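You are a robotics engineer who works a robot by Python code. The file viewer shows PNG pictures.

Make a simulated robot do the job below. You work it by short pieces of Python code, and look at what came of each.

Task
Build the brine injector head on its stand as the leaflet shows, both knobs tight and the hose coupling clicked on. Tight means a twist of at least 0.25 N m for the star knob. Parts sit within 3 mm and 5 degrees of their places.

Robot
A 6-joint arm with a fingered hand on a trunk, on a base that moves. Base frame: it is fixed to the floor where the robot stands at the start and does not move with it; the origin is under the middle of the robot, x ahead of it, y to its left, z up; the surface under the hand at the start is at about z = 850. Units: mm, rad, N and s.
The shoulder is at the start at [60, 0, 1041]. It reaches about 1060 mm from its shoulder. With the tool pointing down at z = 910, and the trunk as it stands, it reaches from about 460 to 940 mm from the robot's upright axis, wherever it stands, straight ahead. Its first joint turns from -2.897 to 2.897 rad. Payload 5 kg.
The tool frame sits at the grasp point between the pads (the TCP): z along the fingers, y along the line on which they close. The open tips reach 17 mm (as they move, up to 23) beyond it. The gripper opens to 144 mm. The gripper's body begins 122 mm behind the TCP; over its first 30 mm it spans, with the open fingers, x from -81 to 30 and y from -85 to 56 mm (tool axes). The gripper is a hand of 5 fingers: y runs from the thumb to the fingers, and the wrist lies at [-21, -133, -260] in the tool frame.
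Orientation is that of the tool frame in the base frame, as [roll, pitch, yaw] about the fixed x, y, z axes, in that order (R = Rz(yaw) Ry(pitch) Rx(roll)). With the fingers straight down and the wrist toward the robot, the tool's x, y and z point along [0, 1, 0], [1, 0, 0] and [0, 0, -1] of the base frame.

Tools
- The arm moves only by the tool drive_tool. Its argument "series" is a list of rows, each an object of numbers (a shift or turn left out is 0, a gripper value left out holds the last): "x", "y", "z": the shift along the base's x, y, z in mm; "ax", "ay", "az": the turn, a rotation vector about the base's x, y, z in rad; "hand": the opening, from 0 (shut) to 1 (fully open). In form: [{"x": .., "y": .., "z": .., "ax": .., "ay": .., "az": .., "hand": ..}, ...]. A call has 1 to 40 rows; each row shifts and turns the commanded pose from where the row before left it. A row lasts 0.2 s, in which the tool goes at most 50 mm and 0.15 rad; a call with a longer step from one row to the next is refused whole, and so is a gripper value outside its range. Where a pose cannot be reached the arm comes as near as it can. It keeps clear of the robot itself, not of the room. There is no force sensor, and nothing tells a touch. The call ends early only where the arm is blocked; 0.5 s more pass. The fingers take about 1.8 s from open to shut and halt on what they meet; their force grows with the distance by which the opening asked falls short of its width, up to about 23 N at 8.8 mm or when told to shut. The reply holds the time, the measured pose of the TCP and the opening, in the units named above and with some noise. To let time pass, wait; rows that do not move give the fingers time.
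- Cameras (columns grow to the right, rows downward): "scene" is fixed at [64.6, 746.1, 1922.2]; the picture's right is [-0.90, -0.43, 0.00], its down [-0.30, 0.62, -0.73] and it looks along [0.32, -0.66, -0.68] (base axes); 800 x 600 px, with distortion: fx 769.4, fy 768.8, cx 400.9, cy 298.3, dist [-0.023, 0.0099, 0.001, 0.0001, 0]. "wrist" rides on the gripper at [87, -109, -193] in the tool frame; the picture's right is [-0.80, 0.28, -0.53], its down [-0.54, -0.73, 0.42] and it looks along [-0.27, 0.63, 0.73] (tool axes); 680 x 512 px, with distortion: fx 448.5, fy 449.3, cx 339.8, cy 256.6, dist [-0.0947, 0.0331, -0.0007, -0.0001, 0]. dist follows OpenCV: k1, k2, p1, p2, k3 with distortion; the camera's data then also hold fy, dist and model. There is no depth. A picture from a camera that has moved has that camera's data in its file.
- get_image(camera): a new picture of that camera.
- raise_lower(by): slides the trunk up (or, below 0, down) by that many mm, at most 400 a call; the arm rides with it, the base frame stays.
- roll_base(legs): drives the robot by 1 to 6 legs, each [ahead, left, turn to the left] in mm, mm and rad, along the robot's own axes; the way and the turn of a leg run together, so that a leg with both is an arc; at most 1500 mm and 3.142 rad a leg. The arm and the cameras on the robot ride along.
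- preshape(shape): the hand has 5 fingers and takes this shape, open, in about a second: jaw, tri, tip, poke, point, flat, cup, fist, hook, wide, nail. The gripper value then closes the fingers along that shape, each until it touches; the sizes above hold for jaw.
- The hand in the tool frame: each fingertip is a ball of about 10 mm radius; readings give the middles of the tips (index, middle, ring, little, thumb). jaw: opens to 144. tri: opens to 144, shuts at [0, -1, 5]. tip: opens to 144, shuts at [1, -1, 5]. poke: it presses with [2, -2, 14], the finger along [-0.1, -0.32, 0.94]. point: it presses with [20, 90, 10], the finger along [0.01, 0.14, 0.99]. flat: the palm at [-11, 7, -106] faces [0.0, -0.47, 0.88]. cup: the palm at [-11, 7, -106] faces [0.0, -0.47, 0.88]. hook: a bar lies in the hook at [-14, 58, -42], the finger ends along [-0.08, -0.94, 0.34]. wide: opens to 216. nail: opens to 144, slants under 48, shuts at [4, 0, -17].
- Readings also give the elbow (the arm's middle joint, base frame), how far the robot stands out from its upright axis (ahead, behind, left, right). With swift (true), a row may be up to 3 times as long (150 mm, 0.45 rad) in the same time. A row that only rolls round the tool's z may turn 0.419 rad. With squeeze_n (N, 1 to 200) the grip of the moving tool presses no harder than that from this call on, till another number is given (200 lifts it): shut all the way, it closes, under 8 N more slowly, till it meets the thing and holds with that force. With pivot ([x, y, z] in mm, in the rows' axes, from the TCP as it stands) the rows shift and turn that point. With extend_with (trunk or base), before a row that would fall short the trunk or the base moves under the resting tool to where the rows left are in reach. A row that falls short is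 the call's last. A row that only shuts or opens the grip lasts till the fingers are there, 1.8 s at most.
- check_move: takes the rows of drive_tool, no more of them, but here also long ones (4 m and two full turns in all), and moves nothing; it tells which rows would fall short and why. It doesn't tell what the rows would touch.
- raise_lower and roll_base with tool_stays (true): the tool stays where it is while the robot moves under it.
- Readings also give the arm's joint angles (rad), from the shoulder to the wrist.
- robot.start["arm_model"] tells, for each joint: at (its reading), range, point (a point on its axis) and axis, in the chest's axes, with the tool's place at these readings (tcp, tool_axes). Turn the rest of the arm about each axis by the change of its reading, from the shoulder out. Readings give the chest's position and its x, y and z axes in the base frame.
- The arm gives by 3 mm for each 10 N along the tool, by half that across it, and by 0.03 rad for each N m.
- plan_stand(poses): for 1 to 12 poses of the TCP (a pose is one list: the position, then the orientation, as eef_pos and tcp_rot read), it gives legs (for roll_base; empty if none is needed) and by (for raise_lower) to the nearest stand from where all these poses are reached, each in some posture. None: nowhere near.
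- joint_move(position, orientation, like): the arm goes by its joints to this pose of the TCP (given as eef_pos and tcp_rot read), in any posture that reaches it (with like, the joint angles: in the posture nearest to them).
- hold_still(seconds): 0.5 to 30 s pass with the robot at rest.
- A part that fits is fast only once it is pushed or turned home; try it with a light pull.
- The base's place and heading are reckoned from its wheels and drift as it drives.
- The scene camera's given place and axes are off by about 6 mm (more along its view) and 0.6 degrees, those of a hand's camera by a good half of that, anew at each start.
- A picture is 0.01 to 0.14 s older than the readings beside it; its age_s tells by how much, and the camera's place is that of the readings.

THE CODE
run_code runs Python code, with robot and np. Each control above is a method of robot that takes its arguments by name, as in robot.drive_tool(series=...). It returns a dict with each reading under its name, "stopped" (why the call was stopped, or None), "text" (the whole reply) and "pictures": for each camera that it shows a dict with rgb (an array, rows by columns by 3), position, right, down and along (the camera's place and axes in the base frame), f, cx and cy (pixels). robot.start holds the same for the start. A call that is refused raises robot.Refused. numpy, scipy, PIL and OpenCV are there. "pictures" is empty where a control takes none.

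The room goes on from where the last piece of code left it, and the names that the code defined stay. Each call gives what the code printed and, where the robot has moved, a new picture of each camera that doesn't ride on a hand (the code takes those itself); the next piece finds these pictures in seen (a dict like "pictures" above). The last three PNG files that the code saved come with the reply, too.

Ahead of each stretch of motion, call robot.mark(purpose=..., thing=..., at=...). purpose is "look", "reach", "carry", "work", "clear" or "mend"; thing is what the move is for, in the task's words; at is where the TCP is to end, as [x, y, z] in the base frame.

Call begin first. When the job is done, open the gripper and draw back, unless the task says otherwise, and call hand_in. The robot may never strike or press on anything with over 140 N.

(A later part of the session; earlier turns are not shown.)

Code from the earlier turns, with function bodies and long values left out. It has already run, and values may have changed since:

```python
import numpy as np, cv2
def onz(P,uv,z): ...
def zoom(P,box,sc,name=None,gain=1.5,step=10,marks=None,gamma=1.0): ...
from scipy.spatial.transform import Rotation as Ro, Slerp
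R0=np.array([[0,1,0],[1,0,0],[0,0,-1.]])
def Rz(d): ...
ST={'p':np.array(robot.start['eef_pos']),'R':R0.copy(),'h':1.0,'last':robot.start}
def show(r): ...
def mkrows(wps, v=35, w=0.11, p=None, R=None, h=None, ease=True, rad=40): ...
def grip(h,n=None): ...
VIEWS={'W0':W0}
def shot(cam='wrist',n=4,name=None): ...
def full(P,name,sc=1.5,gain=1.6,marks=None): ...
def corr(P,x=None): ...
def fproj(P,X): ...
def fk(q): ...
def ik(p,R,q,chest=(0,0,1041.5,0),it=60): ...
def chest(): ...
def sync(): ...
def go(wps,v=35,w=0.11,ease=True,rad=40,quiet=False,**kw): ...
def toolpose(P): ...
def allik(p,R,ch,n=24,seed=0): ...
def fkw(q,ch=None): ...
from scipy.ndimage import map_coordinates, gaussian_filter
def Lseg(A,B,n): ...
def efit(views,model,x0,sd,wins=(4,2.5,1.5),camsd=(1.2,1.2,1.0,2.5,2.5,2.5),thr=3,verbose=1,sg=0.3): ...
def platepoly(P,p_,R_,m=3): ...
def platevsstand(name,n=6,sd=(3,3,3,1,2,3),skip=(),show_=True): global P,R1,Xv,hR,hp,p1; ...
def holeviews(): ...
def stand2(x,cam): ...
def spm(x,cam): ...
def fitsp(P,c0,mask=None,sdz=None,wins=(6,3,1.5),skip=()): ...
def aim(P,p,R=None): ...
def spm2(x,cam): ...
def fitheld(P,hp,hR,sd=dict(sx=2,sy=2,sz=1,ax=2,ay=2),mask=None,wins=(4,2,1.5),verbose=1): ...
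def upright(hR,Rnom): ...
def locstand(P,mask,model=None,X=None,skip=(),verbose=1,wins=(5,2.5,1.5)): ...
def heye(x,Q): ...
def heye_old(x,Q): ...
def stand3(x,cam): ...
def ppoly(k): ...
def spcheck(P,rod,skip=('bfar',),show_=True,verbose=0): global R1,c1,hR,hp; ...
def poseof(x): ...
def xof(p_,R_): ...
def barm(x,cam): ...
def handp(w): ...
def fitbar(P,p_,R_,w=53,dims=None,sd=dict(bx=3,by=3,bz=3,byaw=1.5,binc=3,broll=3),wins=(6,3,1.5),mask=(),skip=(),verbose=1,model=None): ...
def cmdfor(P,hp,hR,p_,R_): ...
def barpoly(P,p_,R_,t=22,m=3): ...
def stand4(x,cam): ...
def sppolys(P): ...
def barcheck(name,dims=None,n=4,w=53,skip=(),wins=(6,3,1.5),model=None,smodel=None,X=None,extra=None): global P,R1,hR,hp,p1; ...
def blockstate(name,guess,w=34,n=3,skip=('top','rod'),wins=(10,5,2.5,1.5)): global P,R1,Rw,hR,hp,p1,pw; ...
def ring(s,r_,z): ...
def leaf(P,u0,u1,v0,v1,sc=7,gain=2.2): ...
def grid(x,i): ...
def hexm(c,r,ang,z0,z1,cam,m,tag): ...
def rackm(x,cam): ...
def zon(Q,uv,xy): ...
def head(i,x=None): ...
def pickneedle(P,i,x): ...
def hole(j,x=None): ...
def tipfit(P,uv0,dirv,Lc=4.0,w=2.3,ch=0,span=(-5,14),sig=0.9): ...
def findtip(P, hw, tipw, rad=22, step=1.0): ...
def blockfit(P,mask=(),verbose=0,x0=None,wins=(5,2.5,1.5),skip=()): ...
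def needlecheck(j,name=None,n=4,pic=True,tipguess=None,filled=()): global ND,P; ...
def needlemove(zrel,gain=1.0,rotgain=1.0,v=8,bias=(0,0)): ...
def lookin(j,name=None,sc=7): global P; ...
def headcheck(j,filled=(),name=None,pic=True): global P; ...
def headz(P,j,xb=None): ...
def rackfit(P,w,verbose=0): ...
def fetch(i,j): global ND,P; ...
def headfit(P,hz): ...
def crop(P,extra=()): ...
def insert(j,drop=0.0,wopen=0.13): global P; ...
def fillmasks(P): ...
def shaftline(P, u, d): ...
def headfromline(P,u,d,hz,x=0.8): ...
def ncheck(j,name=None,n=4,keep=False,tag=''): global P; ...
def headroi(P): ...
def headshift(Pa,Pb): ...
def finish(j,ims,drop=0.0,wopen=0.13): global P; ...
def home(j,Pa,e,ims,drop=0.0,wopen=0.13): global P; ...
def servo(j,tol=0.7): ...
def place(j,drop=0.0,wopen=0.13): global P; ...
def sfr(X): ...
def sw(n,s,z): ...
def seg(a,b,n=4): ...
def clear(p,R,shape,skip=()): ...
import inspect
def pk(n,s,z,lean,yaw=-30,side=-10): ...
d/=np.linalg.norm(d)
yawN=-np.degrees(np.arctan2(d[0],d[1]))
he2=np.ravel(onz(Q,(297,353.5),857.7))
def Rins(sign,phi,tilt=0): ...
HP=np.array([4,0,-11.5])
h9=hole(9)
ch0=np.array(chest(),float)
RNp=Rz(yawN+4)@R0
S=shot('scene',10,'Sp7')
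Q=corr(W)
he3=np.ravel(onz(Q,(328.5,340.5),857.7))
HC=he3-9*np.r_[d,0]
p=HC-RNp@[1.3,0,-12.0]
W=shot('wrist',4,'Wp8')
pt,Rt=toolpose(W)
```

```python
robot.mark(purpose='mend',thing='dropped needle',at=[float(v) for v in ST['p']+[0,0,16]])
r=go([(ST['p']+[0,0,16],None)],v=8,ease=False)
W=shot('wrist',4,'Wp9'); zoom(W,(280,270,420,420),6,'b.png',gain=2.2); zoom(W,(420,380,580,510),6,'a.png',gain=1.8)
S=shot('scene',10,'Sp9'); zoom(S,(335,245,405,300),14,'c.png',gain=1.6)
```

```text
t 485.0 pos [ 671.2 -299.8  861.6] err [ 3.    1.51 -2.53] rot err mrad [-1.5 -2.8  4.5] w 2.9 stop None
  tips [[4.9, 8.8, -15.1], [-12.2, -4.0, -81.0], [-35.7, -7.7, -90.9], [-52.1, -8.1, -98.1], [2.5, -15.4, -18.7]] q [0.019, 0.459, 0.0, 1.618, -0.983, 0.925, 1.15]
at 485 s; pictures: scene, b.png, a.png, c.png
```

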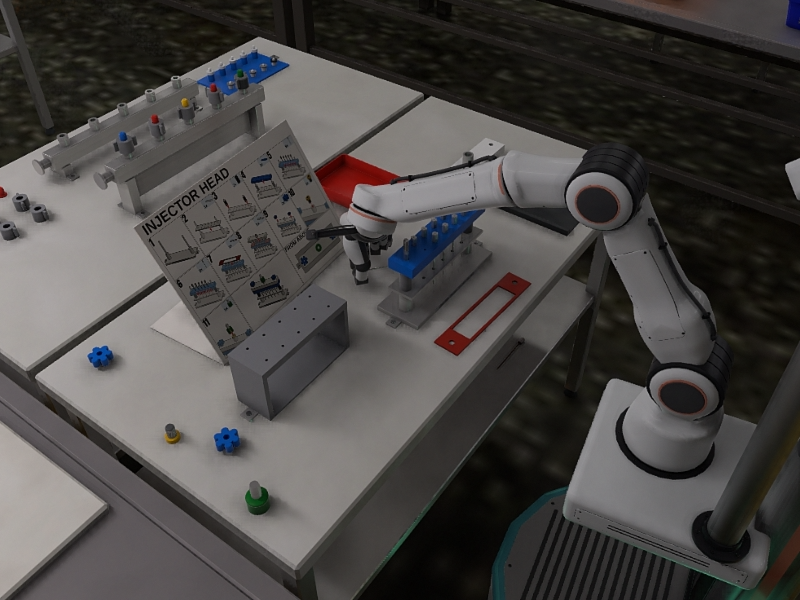

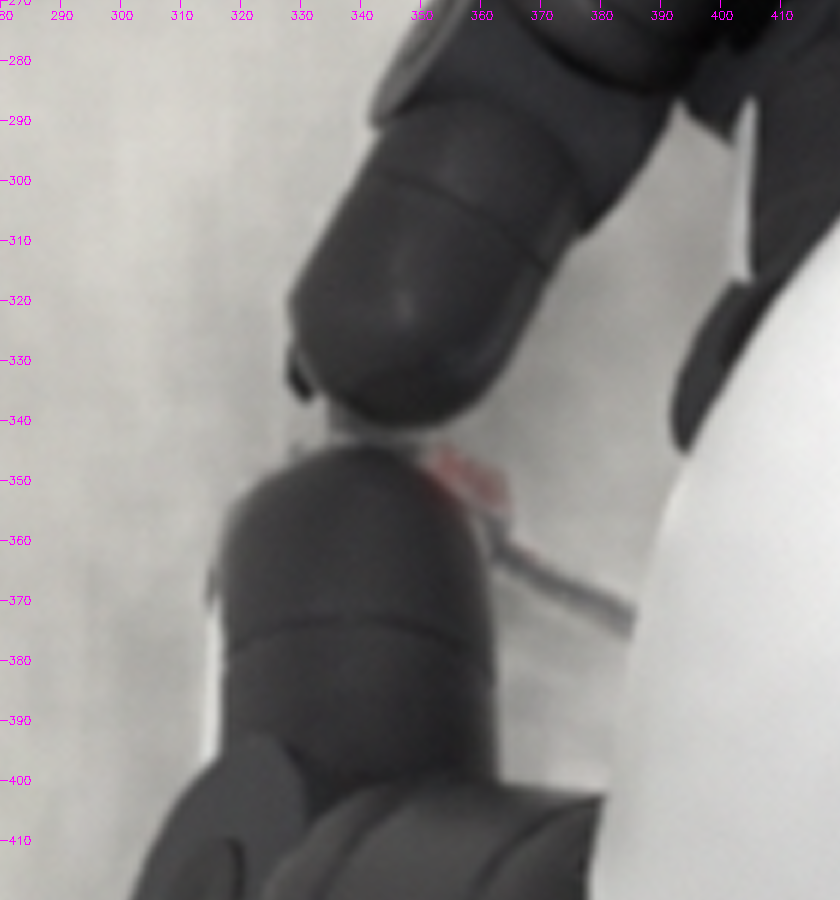

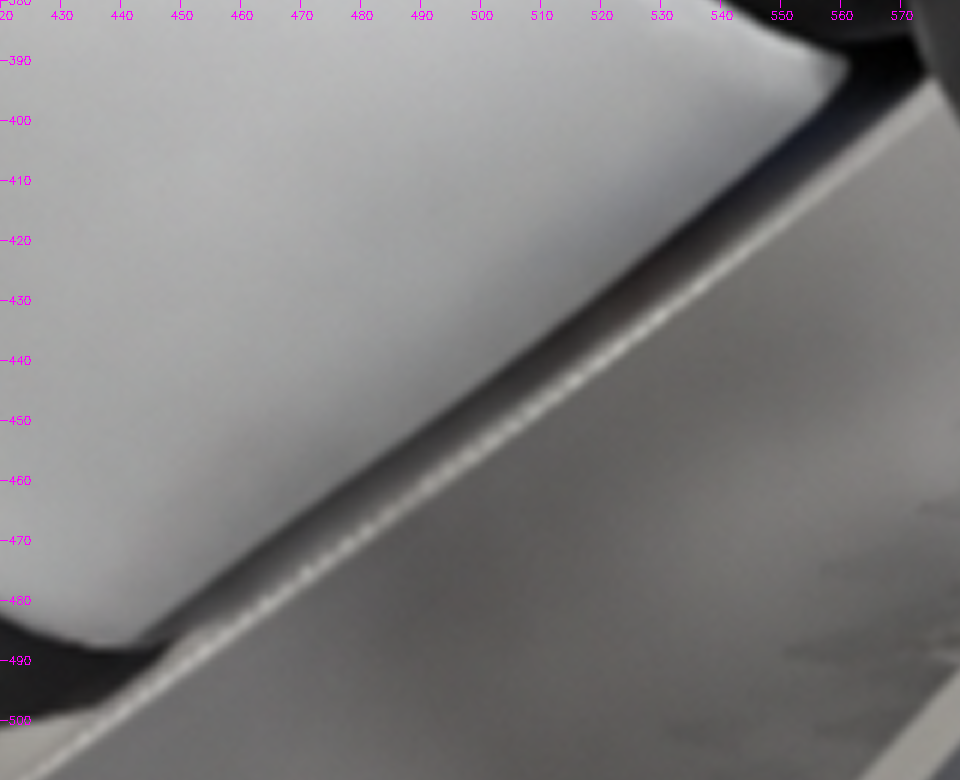

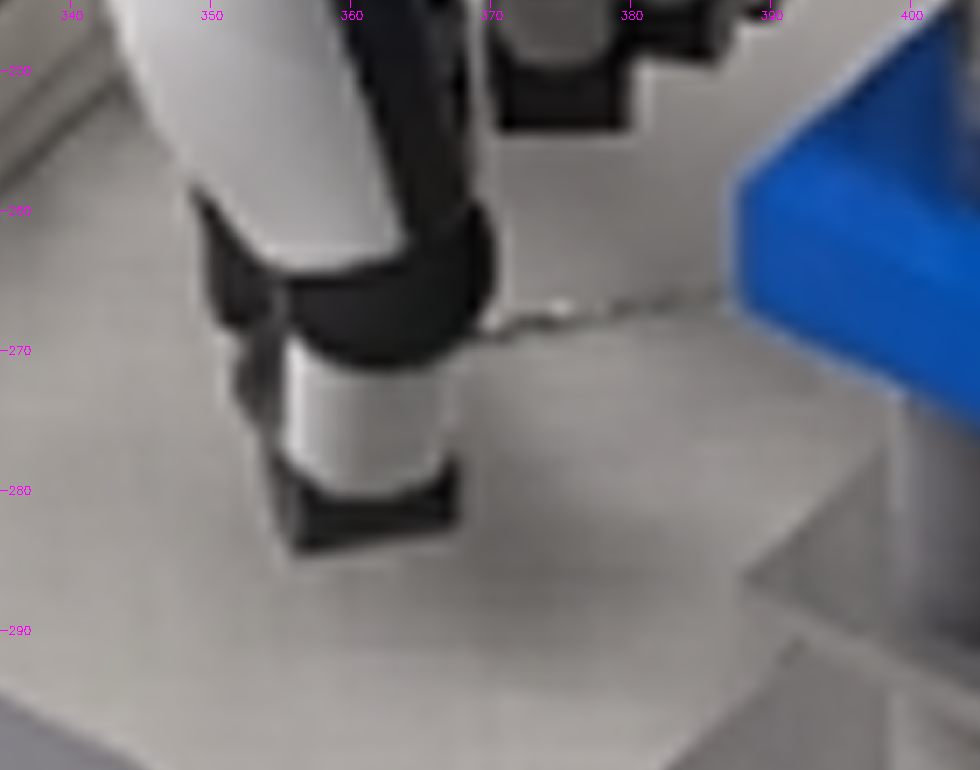

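```python
W=shot('wrist',12,'Wp9'); Q=corr(W); pt,Rt=toolpose(W)
def linefit(img,u0,u1,hw=6,step=1.0,wmin=1.0,wmax=8,pr=False):
    u0=np.array(u0,float);u1=np.array(u1,float); L_=np.linalg.norm(u1-u0); d=(u1-u0)/L_; n=np.r_[-d[1],d[0]]; ts=np.arange(-hw,hw+.01,.25); out=[]
    for a in np.arange(0,L_+.01,step):
        q=u0+a*d+ts[:,None]*n; v=np.stack([map_coordinates(img[...,c],[q[:,1],q[:,0]],order=1) for c in range(3)],1)
        bg=np.linspace(v[:4].mean(0),v[-4:].mean(0),len(ts)); w=np.linalg.norm(v-bg,axis=1); w=np.maximum(w-0.25*w.max(),0)
        out.append(np.r_[u0+a*d+n*(w@ts/w.sum()),w.max(),w@ts/w.sum()])
    return np.array(out)
o=linefit(W['fl'],(366,364),(382,372),hw=7); print(o.round(2))
zoom(W,(315,320,400,390),12,'a.png',gain=2.2,marks=o[:,:2])
ch1=tuple(ch0+[-120,0,0,0])
HP=np.array([1.3,-3,-10.5])
pa=ST['p']+[-120,0,0]; pa[2]=1120; qa,e=ik(pa,ST['R'],ST['last']['joint angles'],ch1,it=150)
Rb=Rins(1,20); pb=np.r_[h9[:2],1145]-Rb@HP; print(allik(pb,Rb,ch1,n=10))
qb,e=ik(pb,Rb,[0,0,0,2.3,0.8,-1,1.5],ch1,it=200); print(qa,qb,e)
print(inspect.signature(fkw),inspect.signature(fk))
for t in np.linspace(0,1,11):
    p_,R_=fkw(qa+(qb-qa)*t,ch1); print(round(t,1),sfr(p_).round(),sfr(p_+R_@(HP+[-119,0,0])).round(),clear(p_,R_,'nail'))
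```

```text
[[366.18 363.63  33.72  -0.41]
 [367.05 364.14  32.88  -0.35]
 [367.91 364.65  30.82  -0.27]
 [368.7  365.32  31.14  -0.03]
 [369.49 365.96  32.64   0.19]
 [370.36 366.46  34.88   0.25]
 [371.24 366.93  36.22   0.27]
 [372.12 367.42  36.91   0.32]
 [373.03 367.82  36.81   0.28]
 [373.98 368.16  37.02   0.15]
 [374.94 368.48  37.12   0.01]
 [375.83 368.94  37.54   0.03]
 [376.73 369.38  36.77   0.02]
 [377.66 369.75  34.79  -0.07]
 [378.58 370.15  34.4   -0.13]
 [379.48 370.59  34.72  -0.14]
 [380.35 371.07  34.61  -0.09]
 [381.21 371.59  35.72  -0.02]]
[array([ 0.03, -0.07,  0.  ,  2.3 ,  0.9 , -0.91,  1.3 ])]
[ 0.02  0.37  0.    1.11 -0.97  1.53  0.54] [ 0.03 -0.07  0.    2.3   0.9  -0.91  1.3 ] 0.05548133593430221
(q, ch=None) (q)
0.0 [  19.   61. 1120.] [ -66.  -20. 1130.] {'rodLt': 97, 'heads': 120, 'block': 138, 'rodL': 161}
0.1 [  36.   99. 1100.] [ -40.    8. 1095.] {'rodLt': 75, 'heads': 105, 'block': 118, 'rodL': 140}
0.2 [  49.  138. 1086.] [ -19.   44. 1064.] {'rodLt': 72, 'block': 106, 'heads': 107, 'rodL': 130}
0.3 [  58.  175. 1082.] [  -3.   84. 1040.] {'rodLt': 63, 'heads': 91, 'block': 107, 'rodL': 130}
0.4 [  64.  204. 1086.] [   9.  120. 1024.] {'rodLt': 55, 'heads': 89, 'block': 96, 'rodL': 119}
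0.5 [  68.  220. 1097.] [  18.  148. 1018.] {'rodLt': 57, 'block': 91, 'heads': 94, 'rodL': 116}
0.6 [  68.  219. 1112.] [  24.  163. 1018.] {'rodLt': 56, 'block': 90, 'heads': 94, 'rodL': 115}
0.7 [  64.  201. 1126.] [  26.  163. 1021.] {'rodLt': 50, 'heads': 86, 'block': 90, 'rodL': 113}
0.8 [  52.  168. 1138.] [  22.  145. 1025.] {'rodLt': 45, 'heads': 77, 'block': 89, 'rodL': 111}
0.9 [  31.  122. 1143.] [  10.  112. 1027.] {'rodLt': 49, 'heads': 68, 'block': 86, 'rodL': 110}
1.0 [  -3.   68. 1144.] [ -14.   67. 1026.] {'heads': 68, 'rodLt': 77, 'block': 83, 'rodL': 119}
at 485 s; pictures: a.png
```

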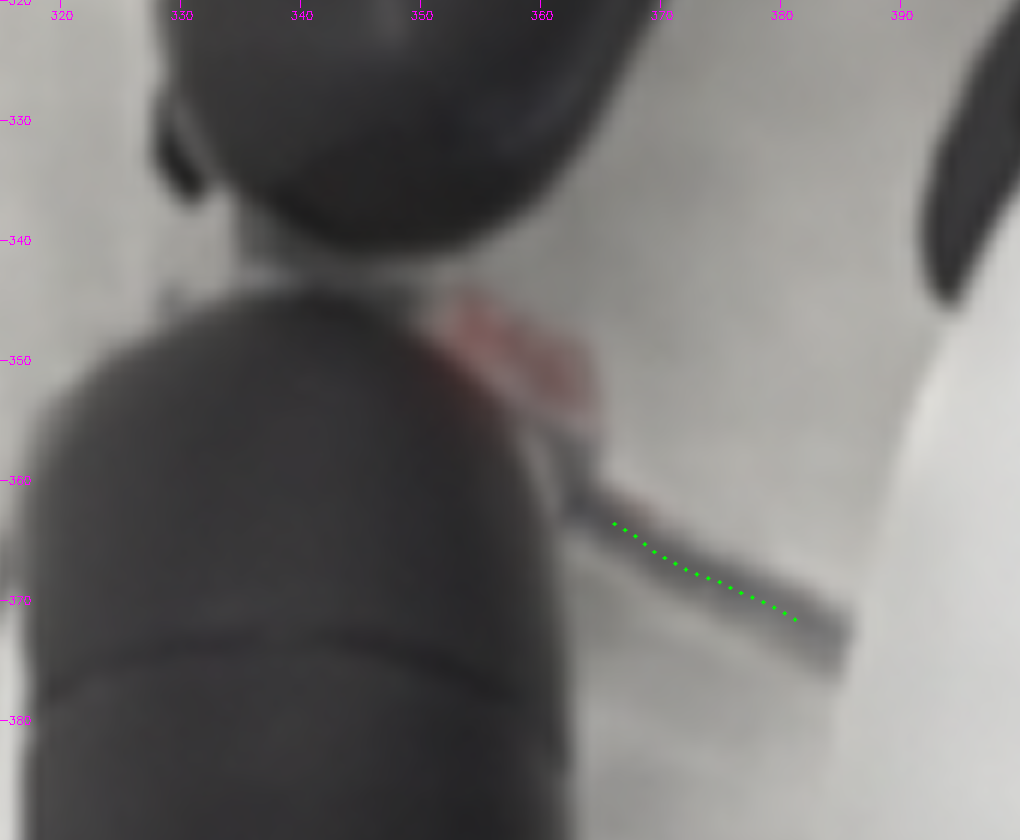

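```python
robot.mark(purpose='mend',thing='needle, back to hole 9',at=[float(v) for v in pb])
r=go([(ST['p']+[4,0,40],None),(np.r_[ST['p'][:2]+[4,0],1160],None)],v=24)
W=shot('wrist',8,'Wq1'); S=shot('scene',16,'Sq1')
pt,Rt=toolpose(W); c=fproj(corr(S),np.array([pt+Rt@HP,pt+Rt@(HP+[-119,0,0])])); print(c)
m=c.mean(0).round().astype(int)
zoom(S,(m[0]-50,m[1]-30,m[0]+50,m[1]+30),10,'a.png',gain=1.5,marks=c); zoom(W,(315,320,400,390),12,'b.png',gain=2.2); zoom(W,(420,380,580,510),6,'c.png',gain=1.8)
```

```text
t 488.3 pos [ 674.3 -299.6 1158.4] err [ 2.1   1.71 -1.6 ] rot err mrad [-2.7 -1.2  4.5] w 2.9 stop None
  tips [[4.9, 8.8, -15.1], [-12.2, -4.0, -81.0], [-35.7, -7.7, -90.9], [-52.1, -8.1, -98.1], [2.5, -15.4, -18.7]] q [0.017, 0.422, 0.0, 0.932, -1.014, 1.667, 0.424]
[[348.41 149.17]
 [413.   143.27]]
at 488 s; pictures: scene, a.png, b.png, c.png
```

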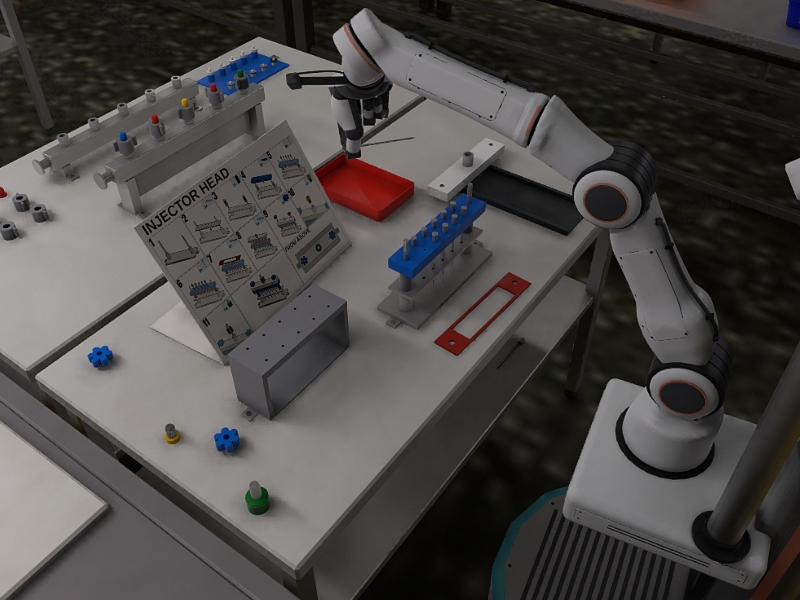

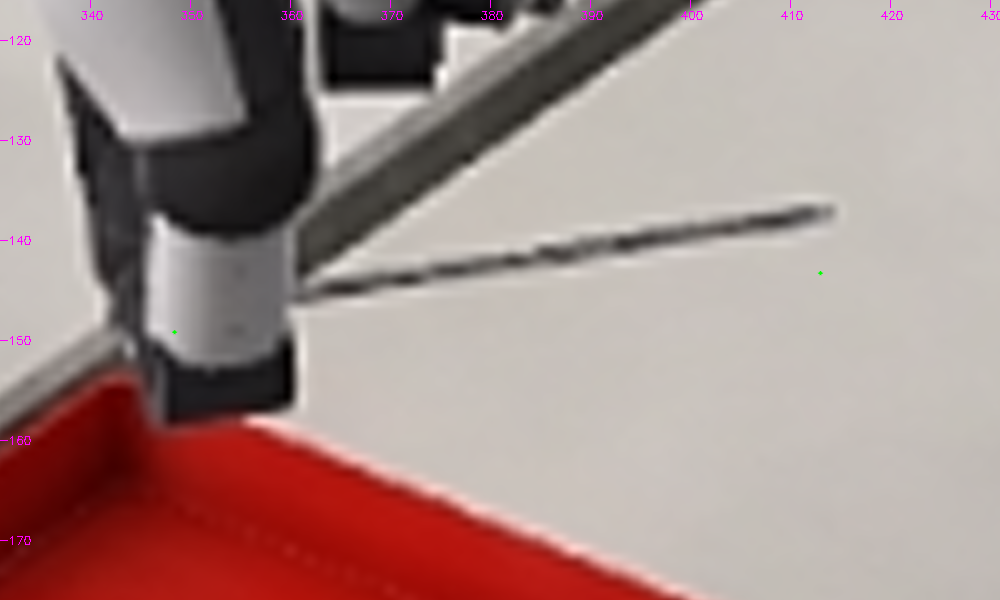

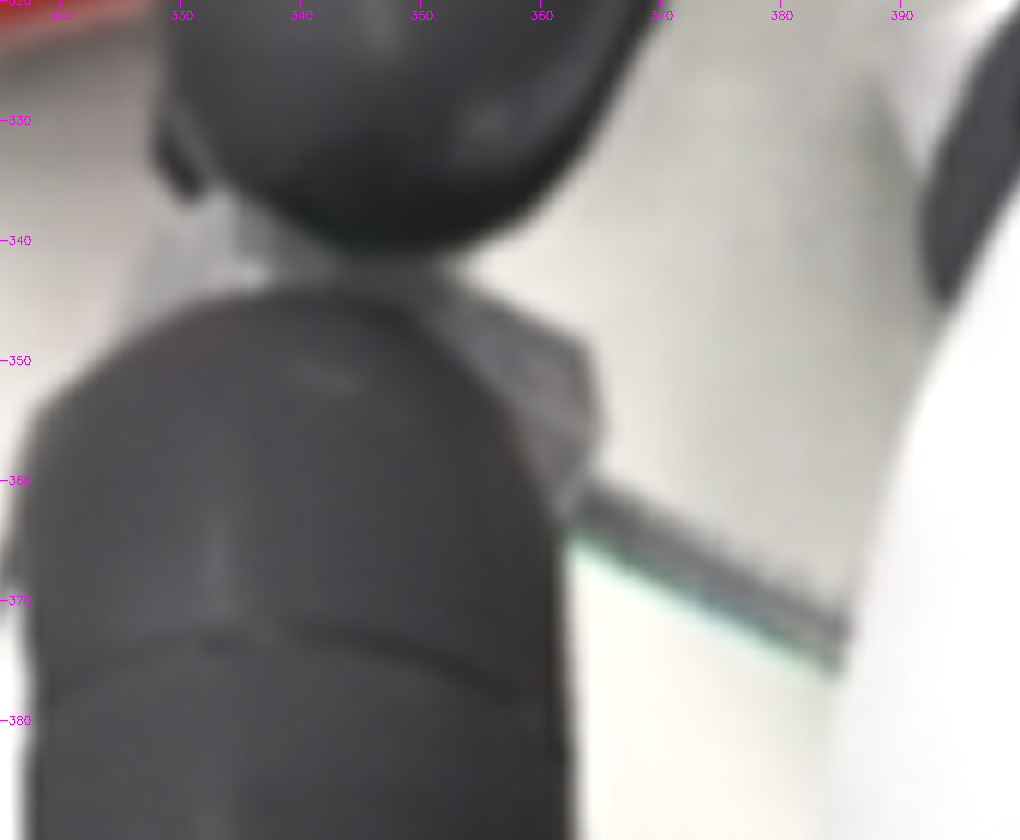

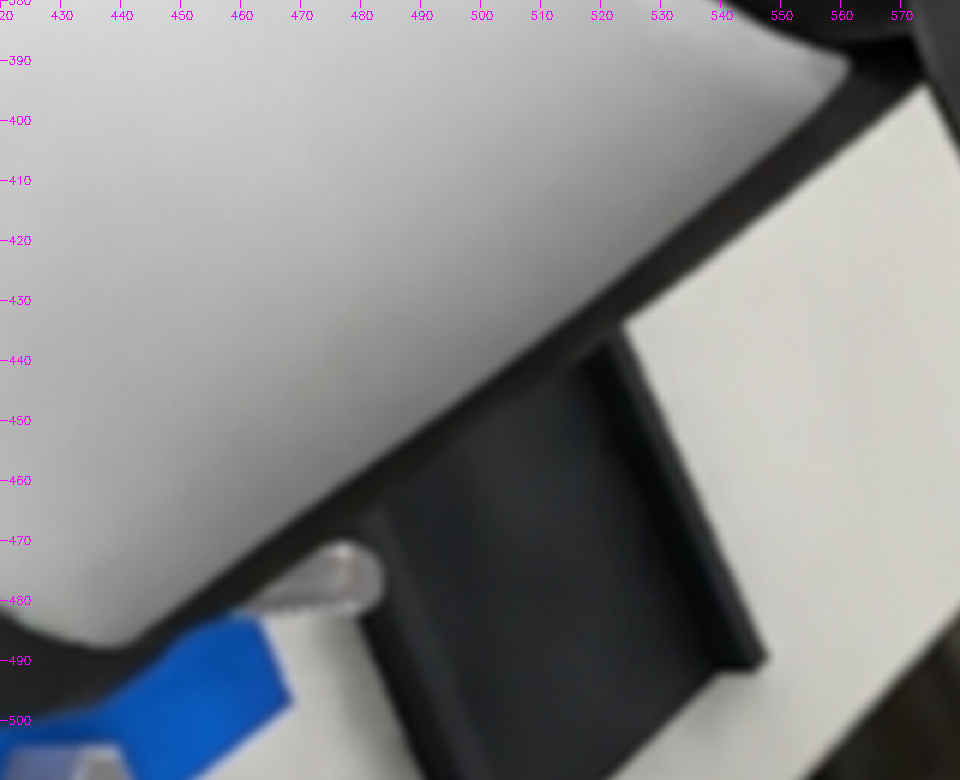

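```python
r=robot.roll_base(legs=[[-120,0,0]]); ST['last']=r; sync(); show(r); print(r['text'][:200], chest())
S=shot('scene',16,'Sq2'); W=shot('wrist',6,'Wq2')
pb=np.r_[h9[:2],1185]-Rb@HP
qa=np.array(r['joint angles']); qb,e=ik(pb,Rb,qb,chest(),it=200); print(qa,qb,e)
for t in np.linspace(0,1,11):
    p_,R_=fkw(qa+(qb-qa)*t); print(round(t,1),sfr(p_).round(),sfr(p_+R_@(HP+[-119,0,0])).round(),clear(p_,R_,'nail'))
zoom(W,(315,320,400,390),12,'b.png',gain=2.2)
```

```text
t 489.9 pos [ 556.9 -298.5 1157.1] err [0. 0. 0.] rot err mrad [0. 0. 0.] w 2.9 stop None
  tips [[4.9, 8.8, -15.1], [-12.2, -4.0, -81.0], [-35.7, -7.7, -90.9], [-52.1, -8.1, -98.1], [2.5, -15.4, -18.7]] q [0.017, 0.424, 0.0, 0.93, -1.014, 1.669, 0.424]
t: 489.9
eef_pos: [556.9, -298.5, 1157.1]
tcp_rot: [-3.138, -0.004, 0.626]
width: 2.9
shape: nail
fingertips: [[4.9, 8.8, -15.1], [-12.2, -4.0, -81.0], [-35.7, -7.7, -90.9], [-52.1, -8.1, -98.1], [2.5 (-173.8, -199.2, 987.3, np.float64(0.5156620156177408))
[ 0.02  0.42  0.    0.93 -1.01  1.67  0.42] [ 0.03 -0.13  0.    2.25  0.95 -0.81  1.17] 0.029458704242376576
0.0 [  25.   66. 1160.] [ -60.  -16. 1170.] {'rodLt': 135, 'heads': 160, 'block': 178, 'rodL': 201}
0.1 [  42.  101. 1143.] [ -32.    9. 1140.] {'rodLt': 119, 'heads': 148, 'block': 162, 'rodL': 184}
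0.2 [  55.  140. 1132.] [ -10.   43. 1112.] {'rodLt': 115, 'heads': 150, 'block': 152, 'rodL': 176}
0.3 [  64.  178. 1129.] [   7.   82. 1090.] {'rodLt': 113, 'heads': 142, 'block': 156, 'rack': 177}
0.4 [  70.  208. 1135.] [  19.  119. 1075.] {'rodLt': 105, 'heads': 139, 'block': 147, 'rodL': 170}
0.5 [  72.  226. 1147.] [  27.  149. 1069.] {'rodLt': 106, 'heads': 142, 'block': 145, 'rodL': 168}
0.6 [  71.  227. 1162.] [  32.  166. 1069.] {'rodLt': 107, 'heads': 143, 'block': 144, 'rodL': 168}
0.7 [  66.  210. 1177.] [  32.  167. 1072.] {'rodLt': 102, 'heads': 137, 'block': 143, 'rodL': 166}
0.8 [  54.  175. 1187.] [  27.  149. 1075.] {'rodLt': 95, 'heads': 126, 'block': 139, 'rodL': 161}
0.9 [  32.  126. 1189.] [  13.  115. 1073.] {'rodLt': 90, 'heads': 114, 'block': 132, 'rodL': 155}
1.0 [  -3.   68. 1184.] [ -14.   67. 1066.] {'rodLt': 103, 'heads': 106, 'block': 122, 'rodRt': 141}
at 490 s; pictures: scene, b.png
```

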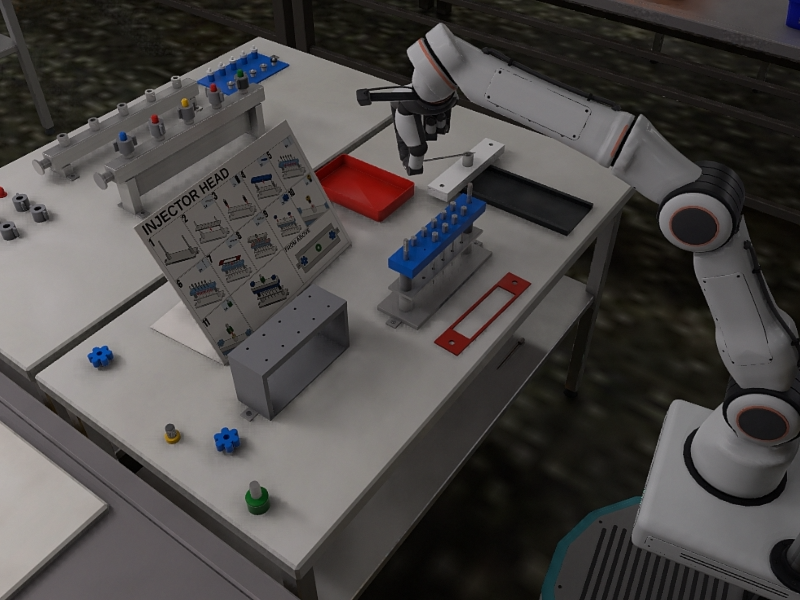

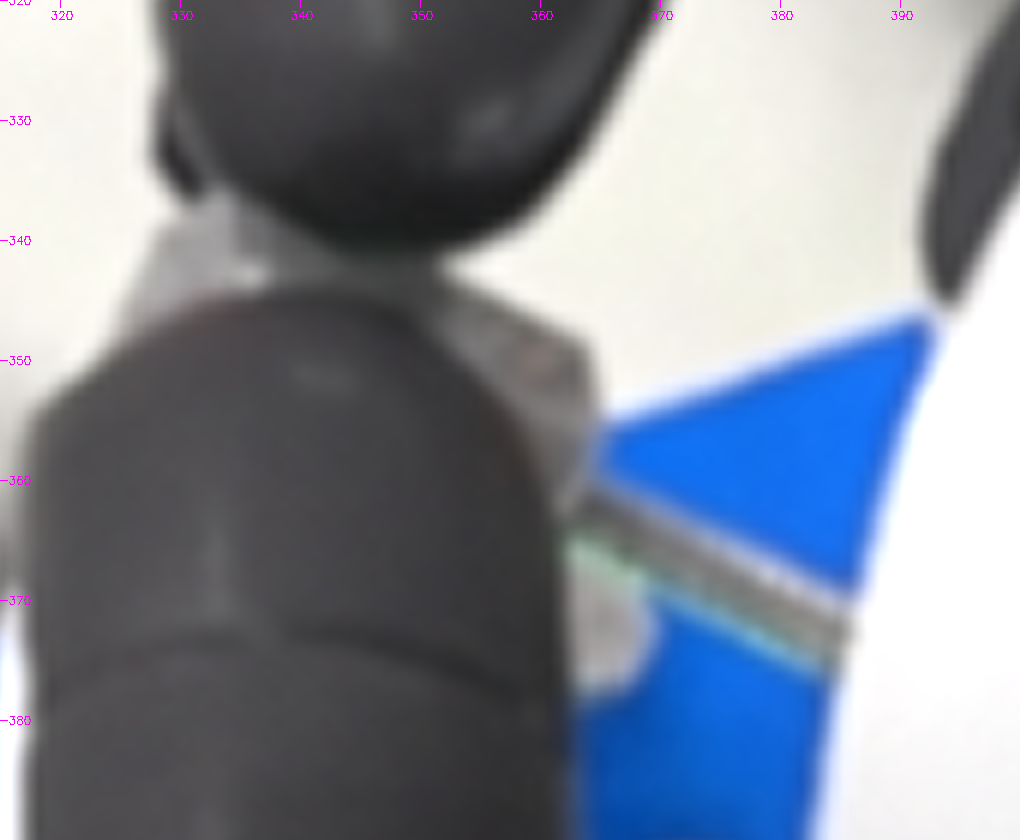

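```python
from scipy.optimize import least_squares
def edgefit2(img,u0,u1,hw=6,step=1.0):
    # both edges of the shaft by the strongest colour steps
    u0=np.array(u0,float);u1=np.array(u1,float); L_=np.linalg.norm(u1-u0); d=(u1-u0)/L_; n=np.r_[-d[1],d[0]]; ts=np.arange(-hw,hw+.01,.1); out=[]
    for a in np.arange(0,L_+.01,step):
        q=u0+a*d+ts[:,None]*n; v=map_coordinates(img,[q[:,1],q[:,0]],order=1); m=len(ts)//2; e=[]
        for sl,bg in((slice(0,m),v[:10].mean()),(slice(None,m,-1),v[-10:].mean())):
            w=np.abs(v[sl]-bg); k=np.argmax(w>0.5*w.max()); e.append(ts[sl][k])
        out.append(np.r_[u0+a*d+n*np.mean(e),e[1]-e[0]])
    return np.array(out)
f=W['fl']; o2=edgefit2(f[...,0]-f[...,2],(371,366.5),(381,371.5),hw=7); print(o2.round(2))
os1=linefit(VIEWS['Sq1']['fl'],(364,145),(411,137.5),hw=4); print(np.polyfit(os1[:,0],os1[:,1],1),np.std(os1[:,1]-np.polyval(np.polyfit(os1[:,0],os1[:,1],1),os1[:,0])))
def ndl(x):
    u=np.array([-1,x[3],x[4]]); u/=np.linalg.norm(u); return x[:3],u
def lineres(Q,A,B,pts):
    # px distance of points from the picture of the 3-D line AB
    C=fproj(Q,A+np.linspace(0,1,25)[:,None]*(B-A)); out=[]
    for p_ in pts:
        i=min(max(np.argmin(np.linalg.norm(C-p_[:2],axis=1)),0),23); d=C[i+1]-C[i]; d/=np.linalg.norm(d); out.append((p_[:2]-C[i])@[-d[1],d[0]])
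    return np.array(out)
SOBS=[(VIEWS['Sq1'],VIEWS['Wq1'],os1[::4])]
def res(x):
    h,u=ndl(x); Q=corr(W); pt,Rt=toolpose(W); R_=[]
    R_+=list(lineres(Q,pt+Rt@h,pt+Rt@(h+119*u),np.vstack([o[::4,:2],o2[::3,:2]]))/0.7)
    R_+=list((fproj(Q,pt+Rt@(h-9.1*u))[0]-[329.3,345])/0.6)
    R_+=[(h[2]+9.5)/1.2,(h[1]+3)/1.2]
    for S_,W_,pts in SOBS:
        pt,Rt=toolpose(W_); e=lineres(corr(S_),pt+Rt@h,pt+Rt@(h+119*u),pts); R_+=list((e-e.mean())/0.3)
    return np.array(R_)
s=least_squares(res,[1.3,-3,-10.5,0,0]); XN=s.x; print(XN.round(3),np.sqrt(np.diag(np.linalg.inv(s.jac.T@s.jac))).round(3),s.fun.round(1))
h,u=ndl(XN); print(h+119.1*u, fproj(corr(W),toolpose(W)[0]+toolpose(W)[1]@(h+119.1*u)))
```

```text
[[370.62 367.26   9.1 ]
 [371.67 367.39   8.4 ]
 [373.1  366.77   6.  ]
 [373.93 367.35   6.5 ]
 [374.78 367.89   6.7 ]
 [375.65 368.38   6.8 ]
 [376.55 368.83   6.8 ]
 [377.46 369.23   6.9 ]
 [378.36 369.68   6.9 ]
 [379.23 370.17   7.  ]
 [380.15 370.57   6.9 ]
 [381.02 371.06   7.  ]]
[ -0.15 198.39] 0.23193370723111115
[ 0.02 -2.63 -9.71  0.07 -0.02] [0.56 0.62 1.04 0.02 0.02] [-0.4  0.4  0.5  0.1 -0.1  1.3 -0.7 -0.5 -0.5 -0.1  0.2 -0.2  0.3 -2.4  0.7  1.   0.4  0.3  0.9  0.7 -0.3 -0.4 -0.4 -0.3 -0.2]
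[-118.78    5.37  -12.16] [[507.98 435.02]]
at 490 s; pictures: none, as the robot has not moved
```

```python
def Rupright(u,phi):
    R=Rins(1,phi); a=R@u; ax=np.cross(a,[0,0,-1.]); return Ro.from_rotvec(ax/np.linalg.norm(ax)*np.arcsin(np.linalg.norm(ax))).as_matrix()@R
Rb=Rupright(u,25); pb=np.r_[h9[:2],1180]-Rb@h
qb,e=ik(pb,Rb,qb,chest(),it=200); print(qb,e)
print(min(sfr(fkw(qa+(qb-qa)*t)[0]+fkw(qa+(qb-qa)*t)[1]@(h+119*u))[2] for t in np.linspace(0,1,11)))
robot.mark(purpose='mend',thing='needle, back to hole 9',at=[float(v) for v in pb])
r=robot.joint_move(position=[float(v) for v in pb],orientation=[float(v) for v in Ro.from_matrix(Rb).as_euler('xyz')],like=[float(v) for v in qb])
ST['p'],ST['R']=pb.copy(),Rb.copy(); show(r); print(r['text'][:120])
W=shot('wrist',8,'Wq3'); S=shot('scene',16,'Sq3')
full(W,'b.png',1.5,1.5); zoom(S,(385,130,485,270),7,'a.png',gain=1.5); zoom(W,(315,320,400,390),12,'c.png',gain=2.2)
```

```text
[ 0.09 -0.15  0.    2.27  0.72 -0.69  1.35] 0.19277097283472813
1057.5496602723279
Traceback (most recent call last):
  File "code208", line 7, in <module>
    r=robot.joint_move(position=[float(v) for v in pb],orientation=[float(v) for v in Ro.from_matrix(Rb).as_euler('xyz')],like=[float(v) for v in qb])
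Refused: it found no way there; nothing moved
at 490 s; pictures: scene
```

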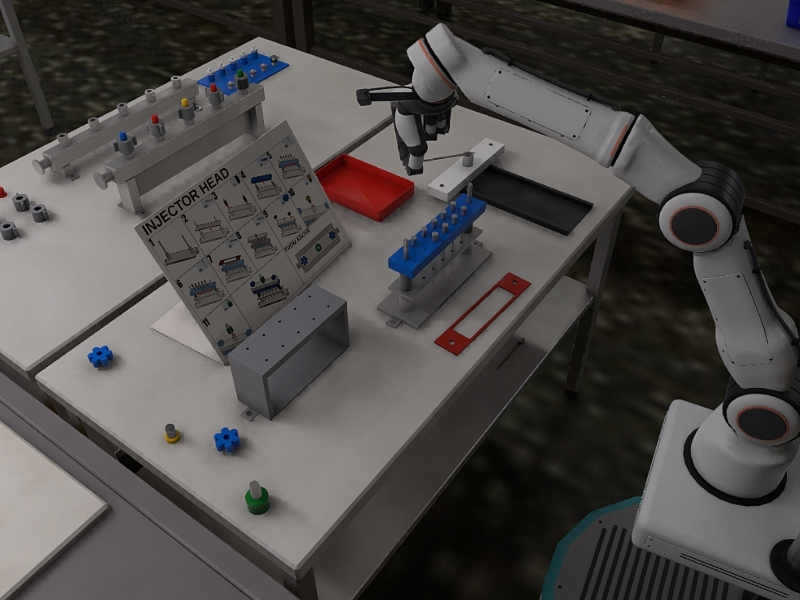

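```python
def jpath(qa,qb,p,R,n=8):
    return [fkw(qa+(qb-qa)*t) for t in np.linspace(0,1,n+1)[1:-1]]+[(np.array(p,float),R)]
wps=jpath(qa,qb,pb,Rb)
rows,_,_,_=mkrows(wps,v=30,w=0.1); print(len(rows)); print(robot.check_move(series=rows)['text'][:900])
rows,_,_,_=mkrows([(pb,Rb)],v=30,w=0.1); print(len(rows)); print(robot.check_move(series=rows)['text'][:900])
print(robot.plan_stand(poses=[[float(v) for v in np.r_[pb,Ro.from_matrix(Rb).as_euler('xyz')]]]))
```

```text
20
every row is in reach
fingertips at the last pose, as now bent (base frame): [[513.0, -304.0, 1186.0], [446.0, -308.0, 1168.0], [436.0, -305.0, 1144.0], [429.0, -305.0, 1128.0], [504.0, -281.0, 1185.0]]
18
would fall short: row 14, 15, 16, 17 (row 14: joint 6 at its end (1 is at the shoulder); short by 1.0 mm and 0.07 rad; another posture of the arm reaches the last pose; with extend_with the robot looks for a place from which the rows are in reach)
fingertips at the last pose, as now bent (base frame): [[513.0, -304.0, 1186.0], [446.0, -307.0, 1169.0], [435.0, -304.0, 1145.0], [429.0, -305.0, 1129.0], [504.0, -280.0, 1186.0]]
{'stopped': None, 'text': 'legs: []\nby: 0.0', 'legs': [], 'by': 0.0, 'pictures': {}}
at 490 s; pictures: scene
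```

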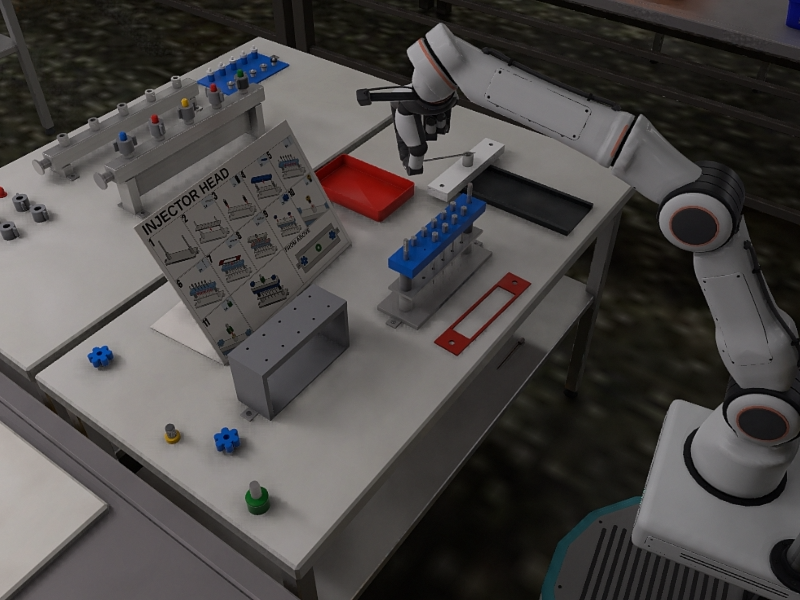

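```python
wps=jpath(qa,qb,pb,Rb,n=16)
rows,_,_,_=mkrows(wps,v=24,w=0.08); print(len(rows)); t_=robot.check_move(series=rows)['text']; print(t_[:200])
assert t_.startswith('every')
robot.mark(purpose='mend',thing='needle, back to hole 9',at=[float(v) for v in pb])
r=go(wps,v=24,w=0.08)
W=shot('wrist',8,'Wq3'); S=shot('scene',16,'Sq3')
full(W,'b.png',1.5,1.5); zoom(S,(385,130,485,270),7,'a.png',gain=1.5); zoom(W,(315,320,400,390),12,'c.png',gain=2.2)
```

```text
24
every row is in reach
fingertips at the last pose, as now bent (base frame): [[514.0, -304.0, 1186.0], [447.0, -308.0, 1168.0], [436.0, -305.0, 1144.0], [429.0, -306.0, 1128.0], [504.0, -281.0, 1185.0
t 495.2 pos [ 527.  -293.  1182.1] err [-0.25 -2.64  2.1 ] rot err mrad [ 2.5  1.4 -4.3] w 2.7 stop None
  tips [[4.9, 8.8, -15.1], [-12.2, -4.0, -81.0], [-35.7, -7.7, -90.9], [-51.1, -9.0, -98.4], [2.5, -15.4, -18.7]] q [0.094, -0.154, 0.0, 2.264, 0.731, -0.679, 1.342]
at 495 s; pictures: scene, b.png, a.png, c.png
```

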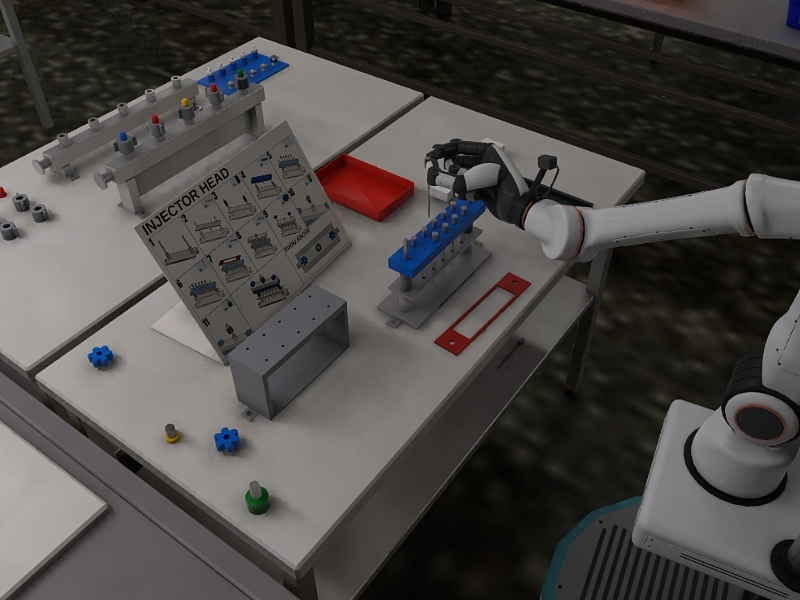

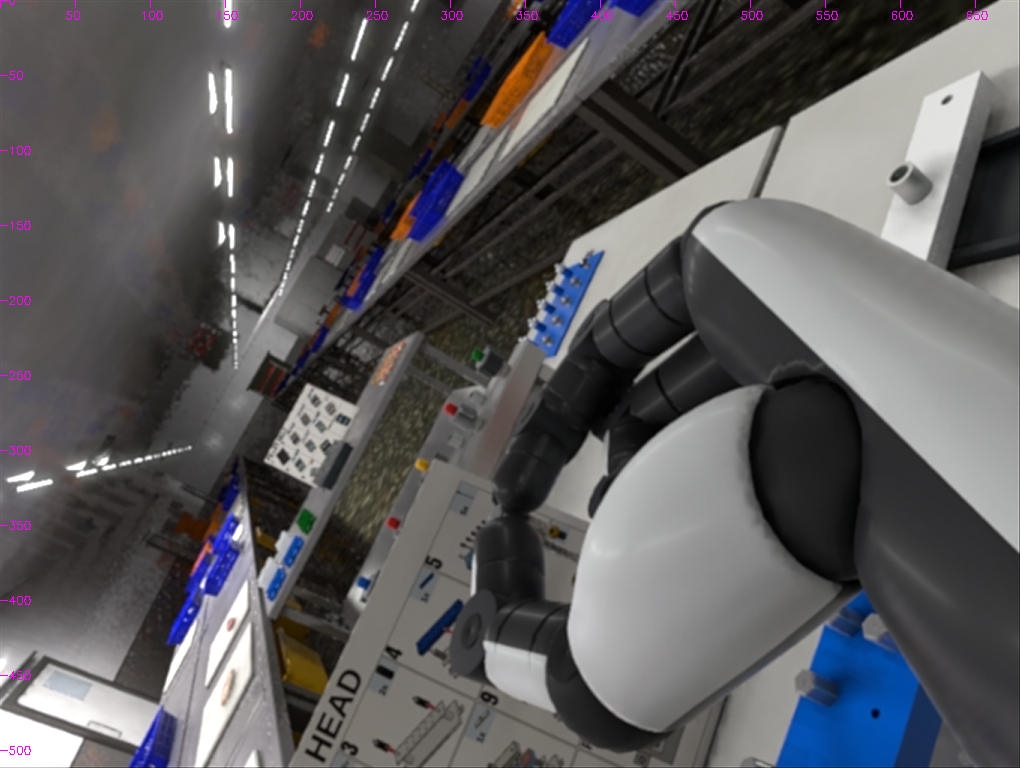

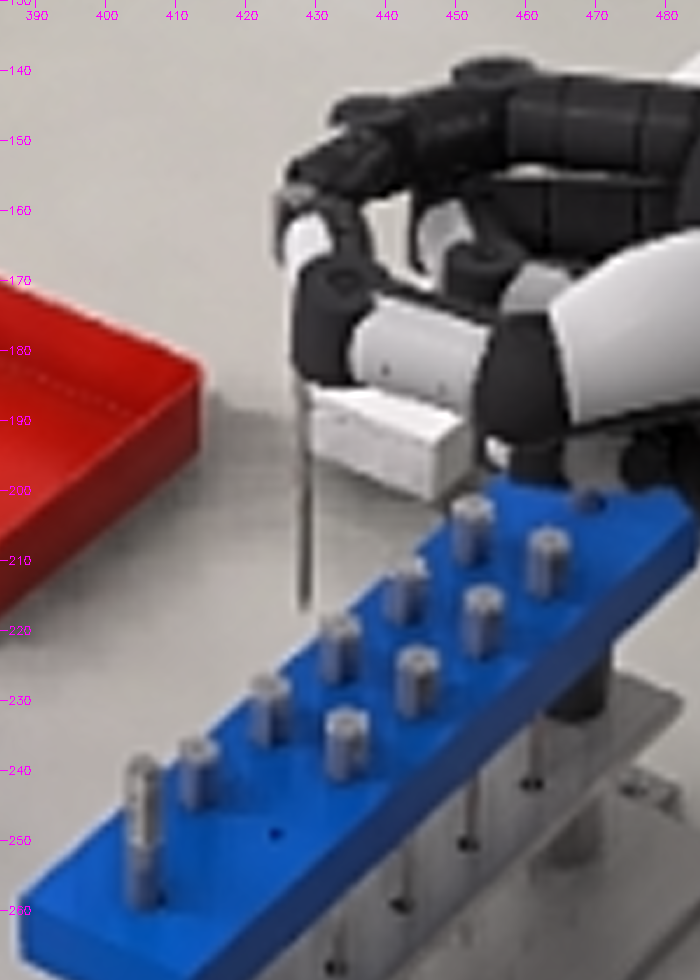

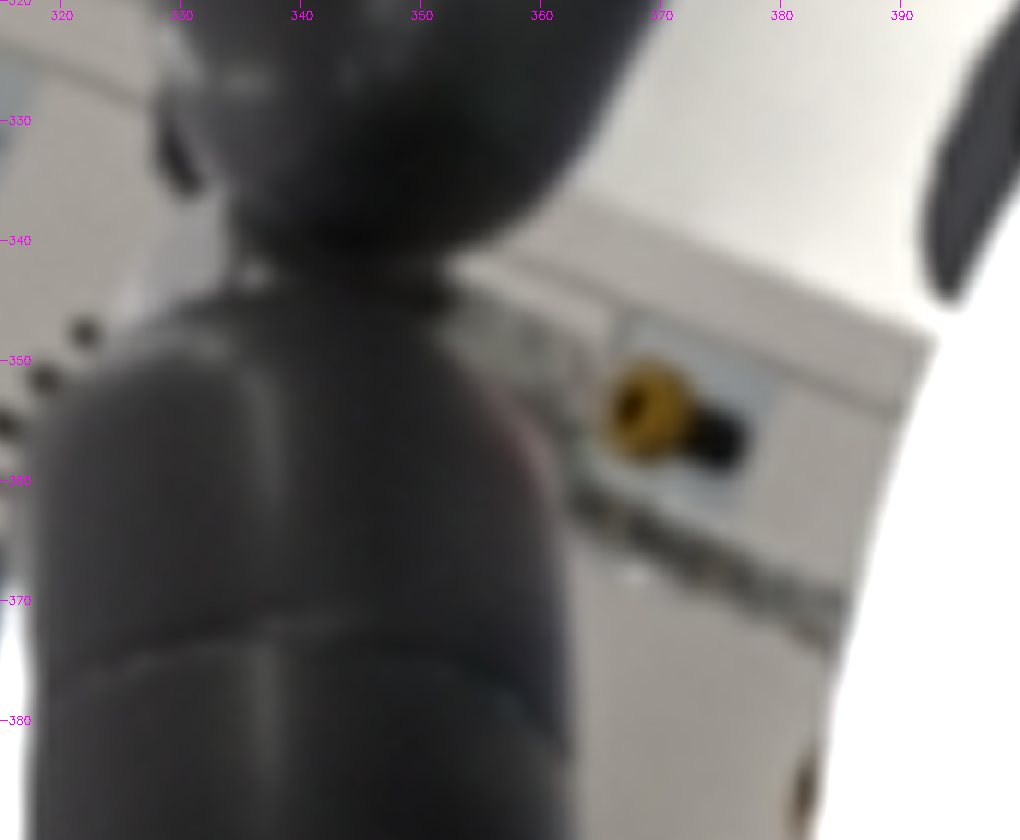

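```python
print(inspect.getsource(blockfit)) 
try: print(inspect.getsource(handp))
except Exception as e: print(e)
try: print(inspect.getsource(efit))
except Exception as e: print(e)
S=shot('scene',32,'Sq3'); W=shot('wrist',16,'Wq3')
zoom(S,(412,195,442,255),16,'a.png',gain=1.6,step=5); zoom(W,(490,380,650,512),6,'b.png',gain=1.5)
```

```text
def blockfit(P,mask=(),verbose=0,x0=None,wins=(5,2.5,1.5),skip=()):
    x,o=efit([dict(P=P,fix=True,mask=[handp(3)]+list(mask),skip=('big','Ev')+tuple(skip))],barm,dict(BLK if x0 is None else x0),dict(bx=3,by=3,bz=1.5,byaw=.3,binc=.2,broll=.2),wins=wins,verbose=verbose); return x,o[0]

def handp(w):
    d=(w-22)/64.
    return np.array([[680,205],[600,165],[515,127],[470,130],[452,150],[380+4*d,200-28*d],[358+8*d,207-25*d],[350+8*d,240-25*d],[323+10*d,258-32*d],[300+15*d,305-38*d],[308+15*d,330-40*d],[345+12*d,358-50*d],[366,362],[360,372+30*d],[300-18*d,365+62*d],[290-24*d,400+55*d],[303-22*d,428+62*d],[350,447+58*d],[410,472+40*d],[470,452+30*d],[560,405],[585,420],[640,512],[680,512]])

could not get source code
at 495 s; pictures: a.png, b.png
```

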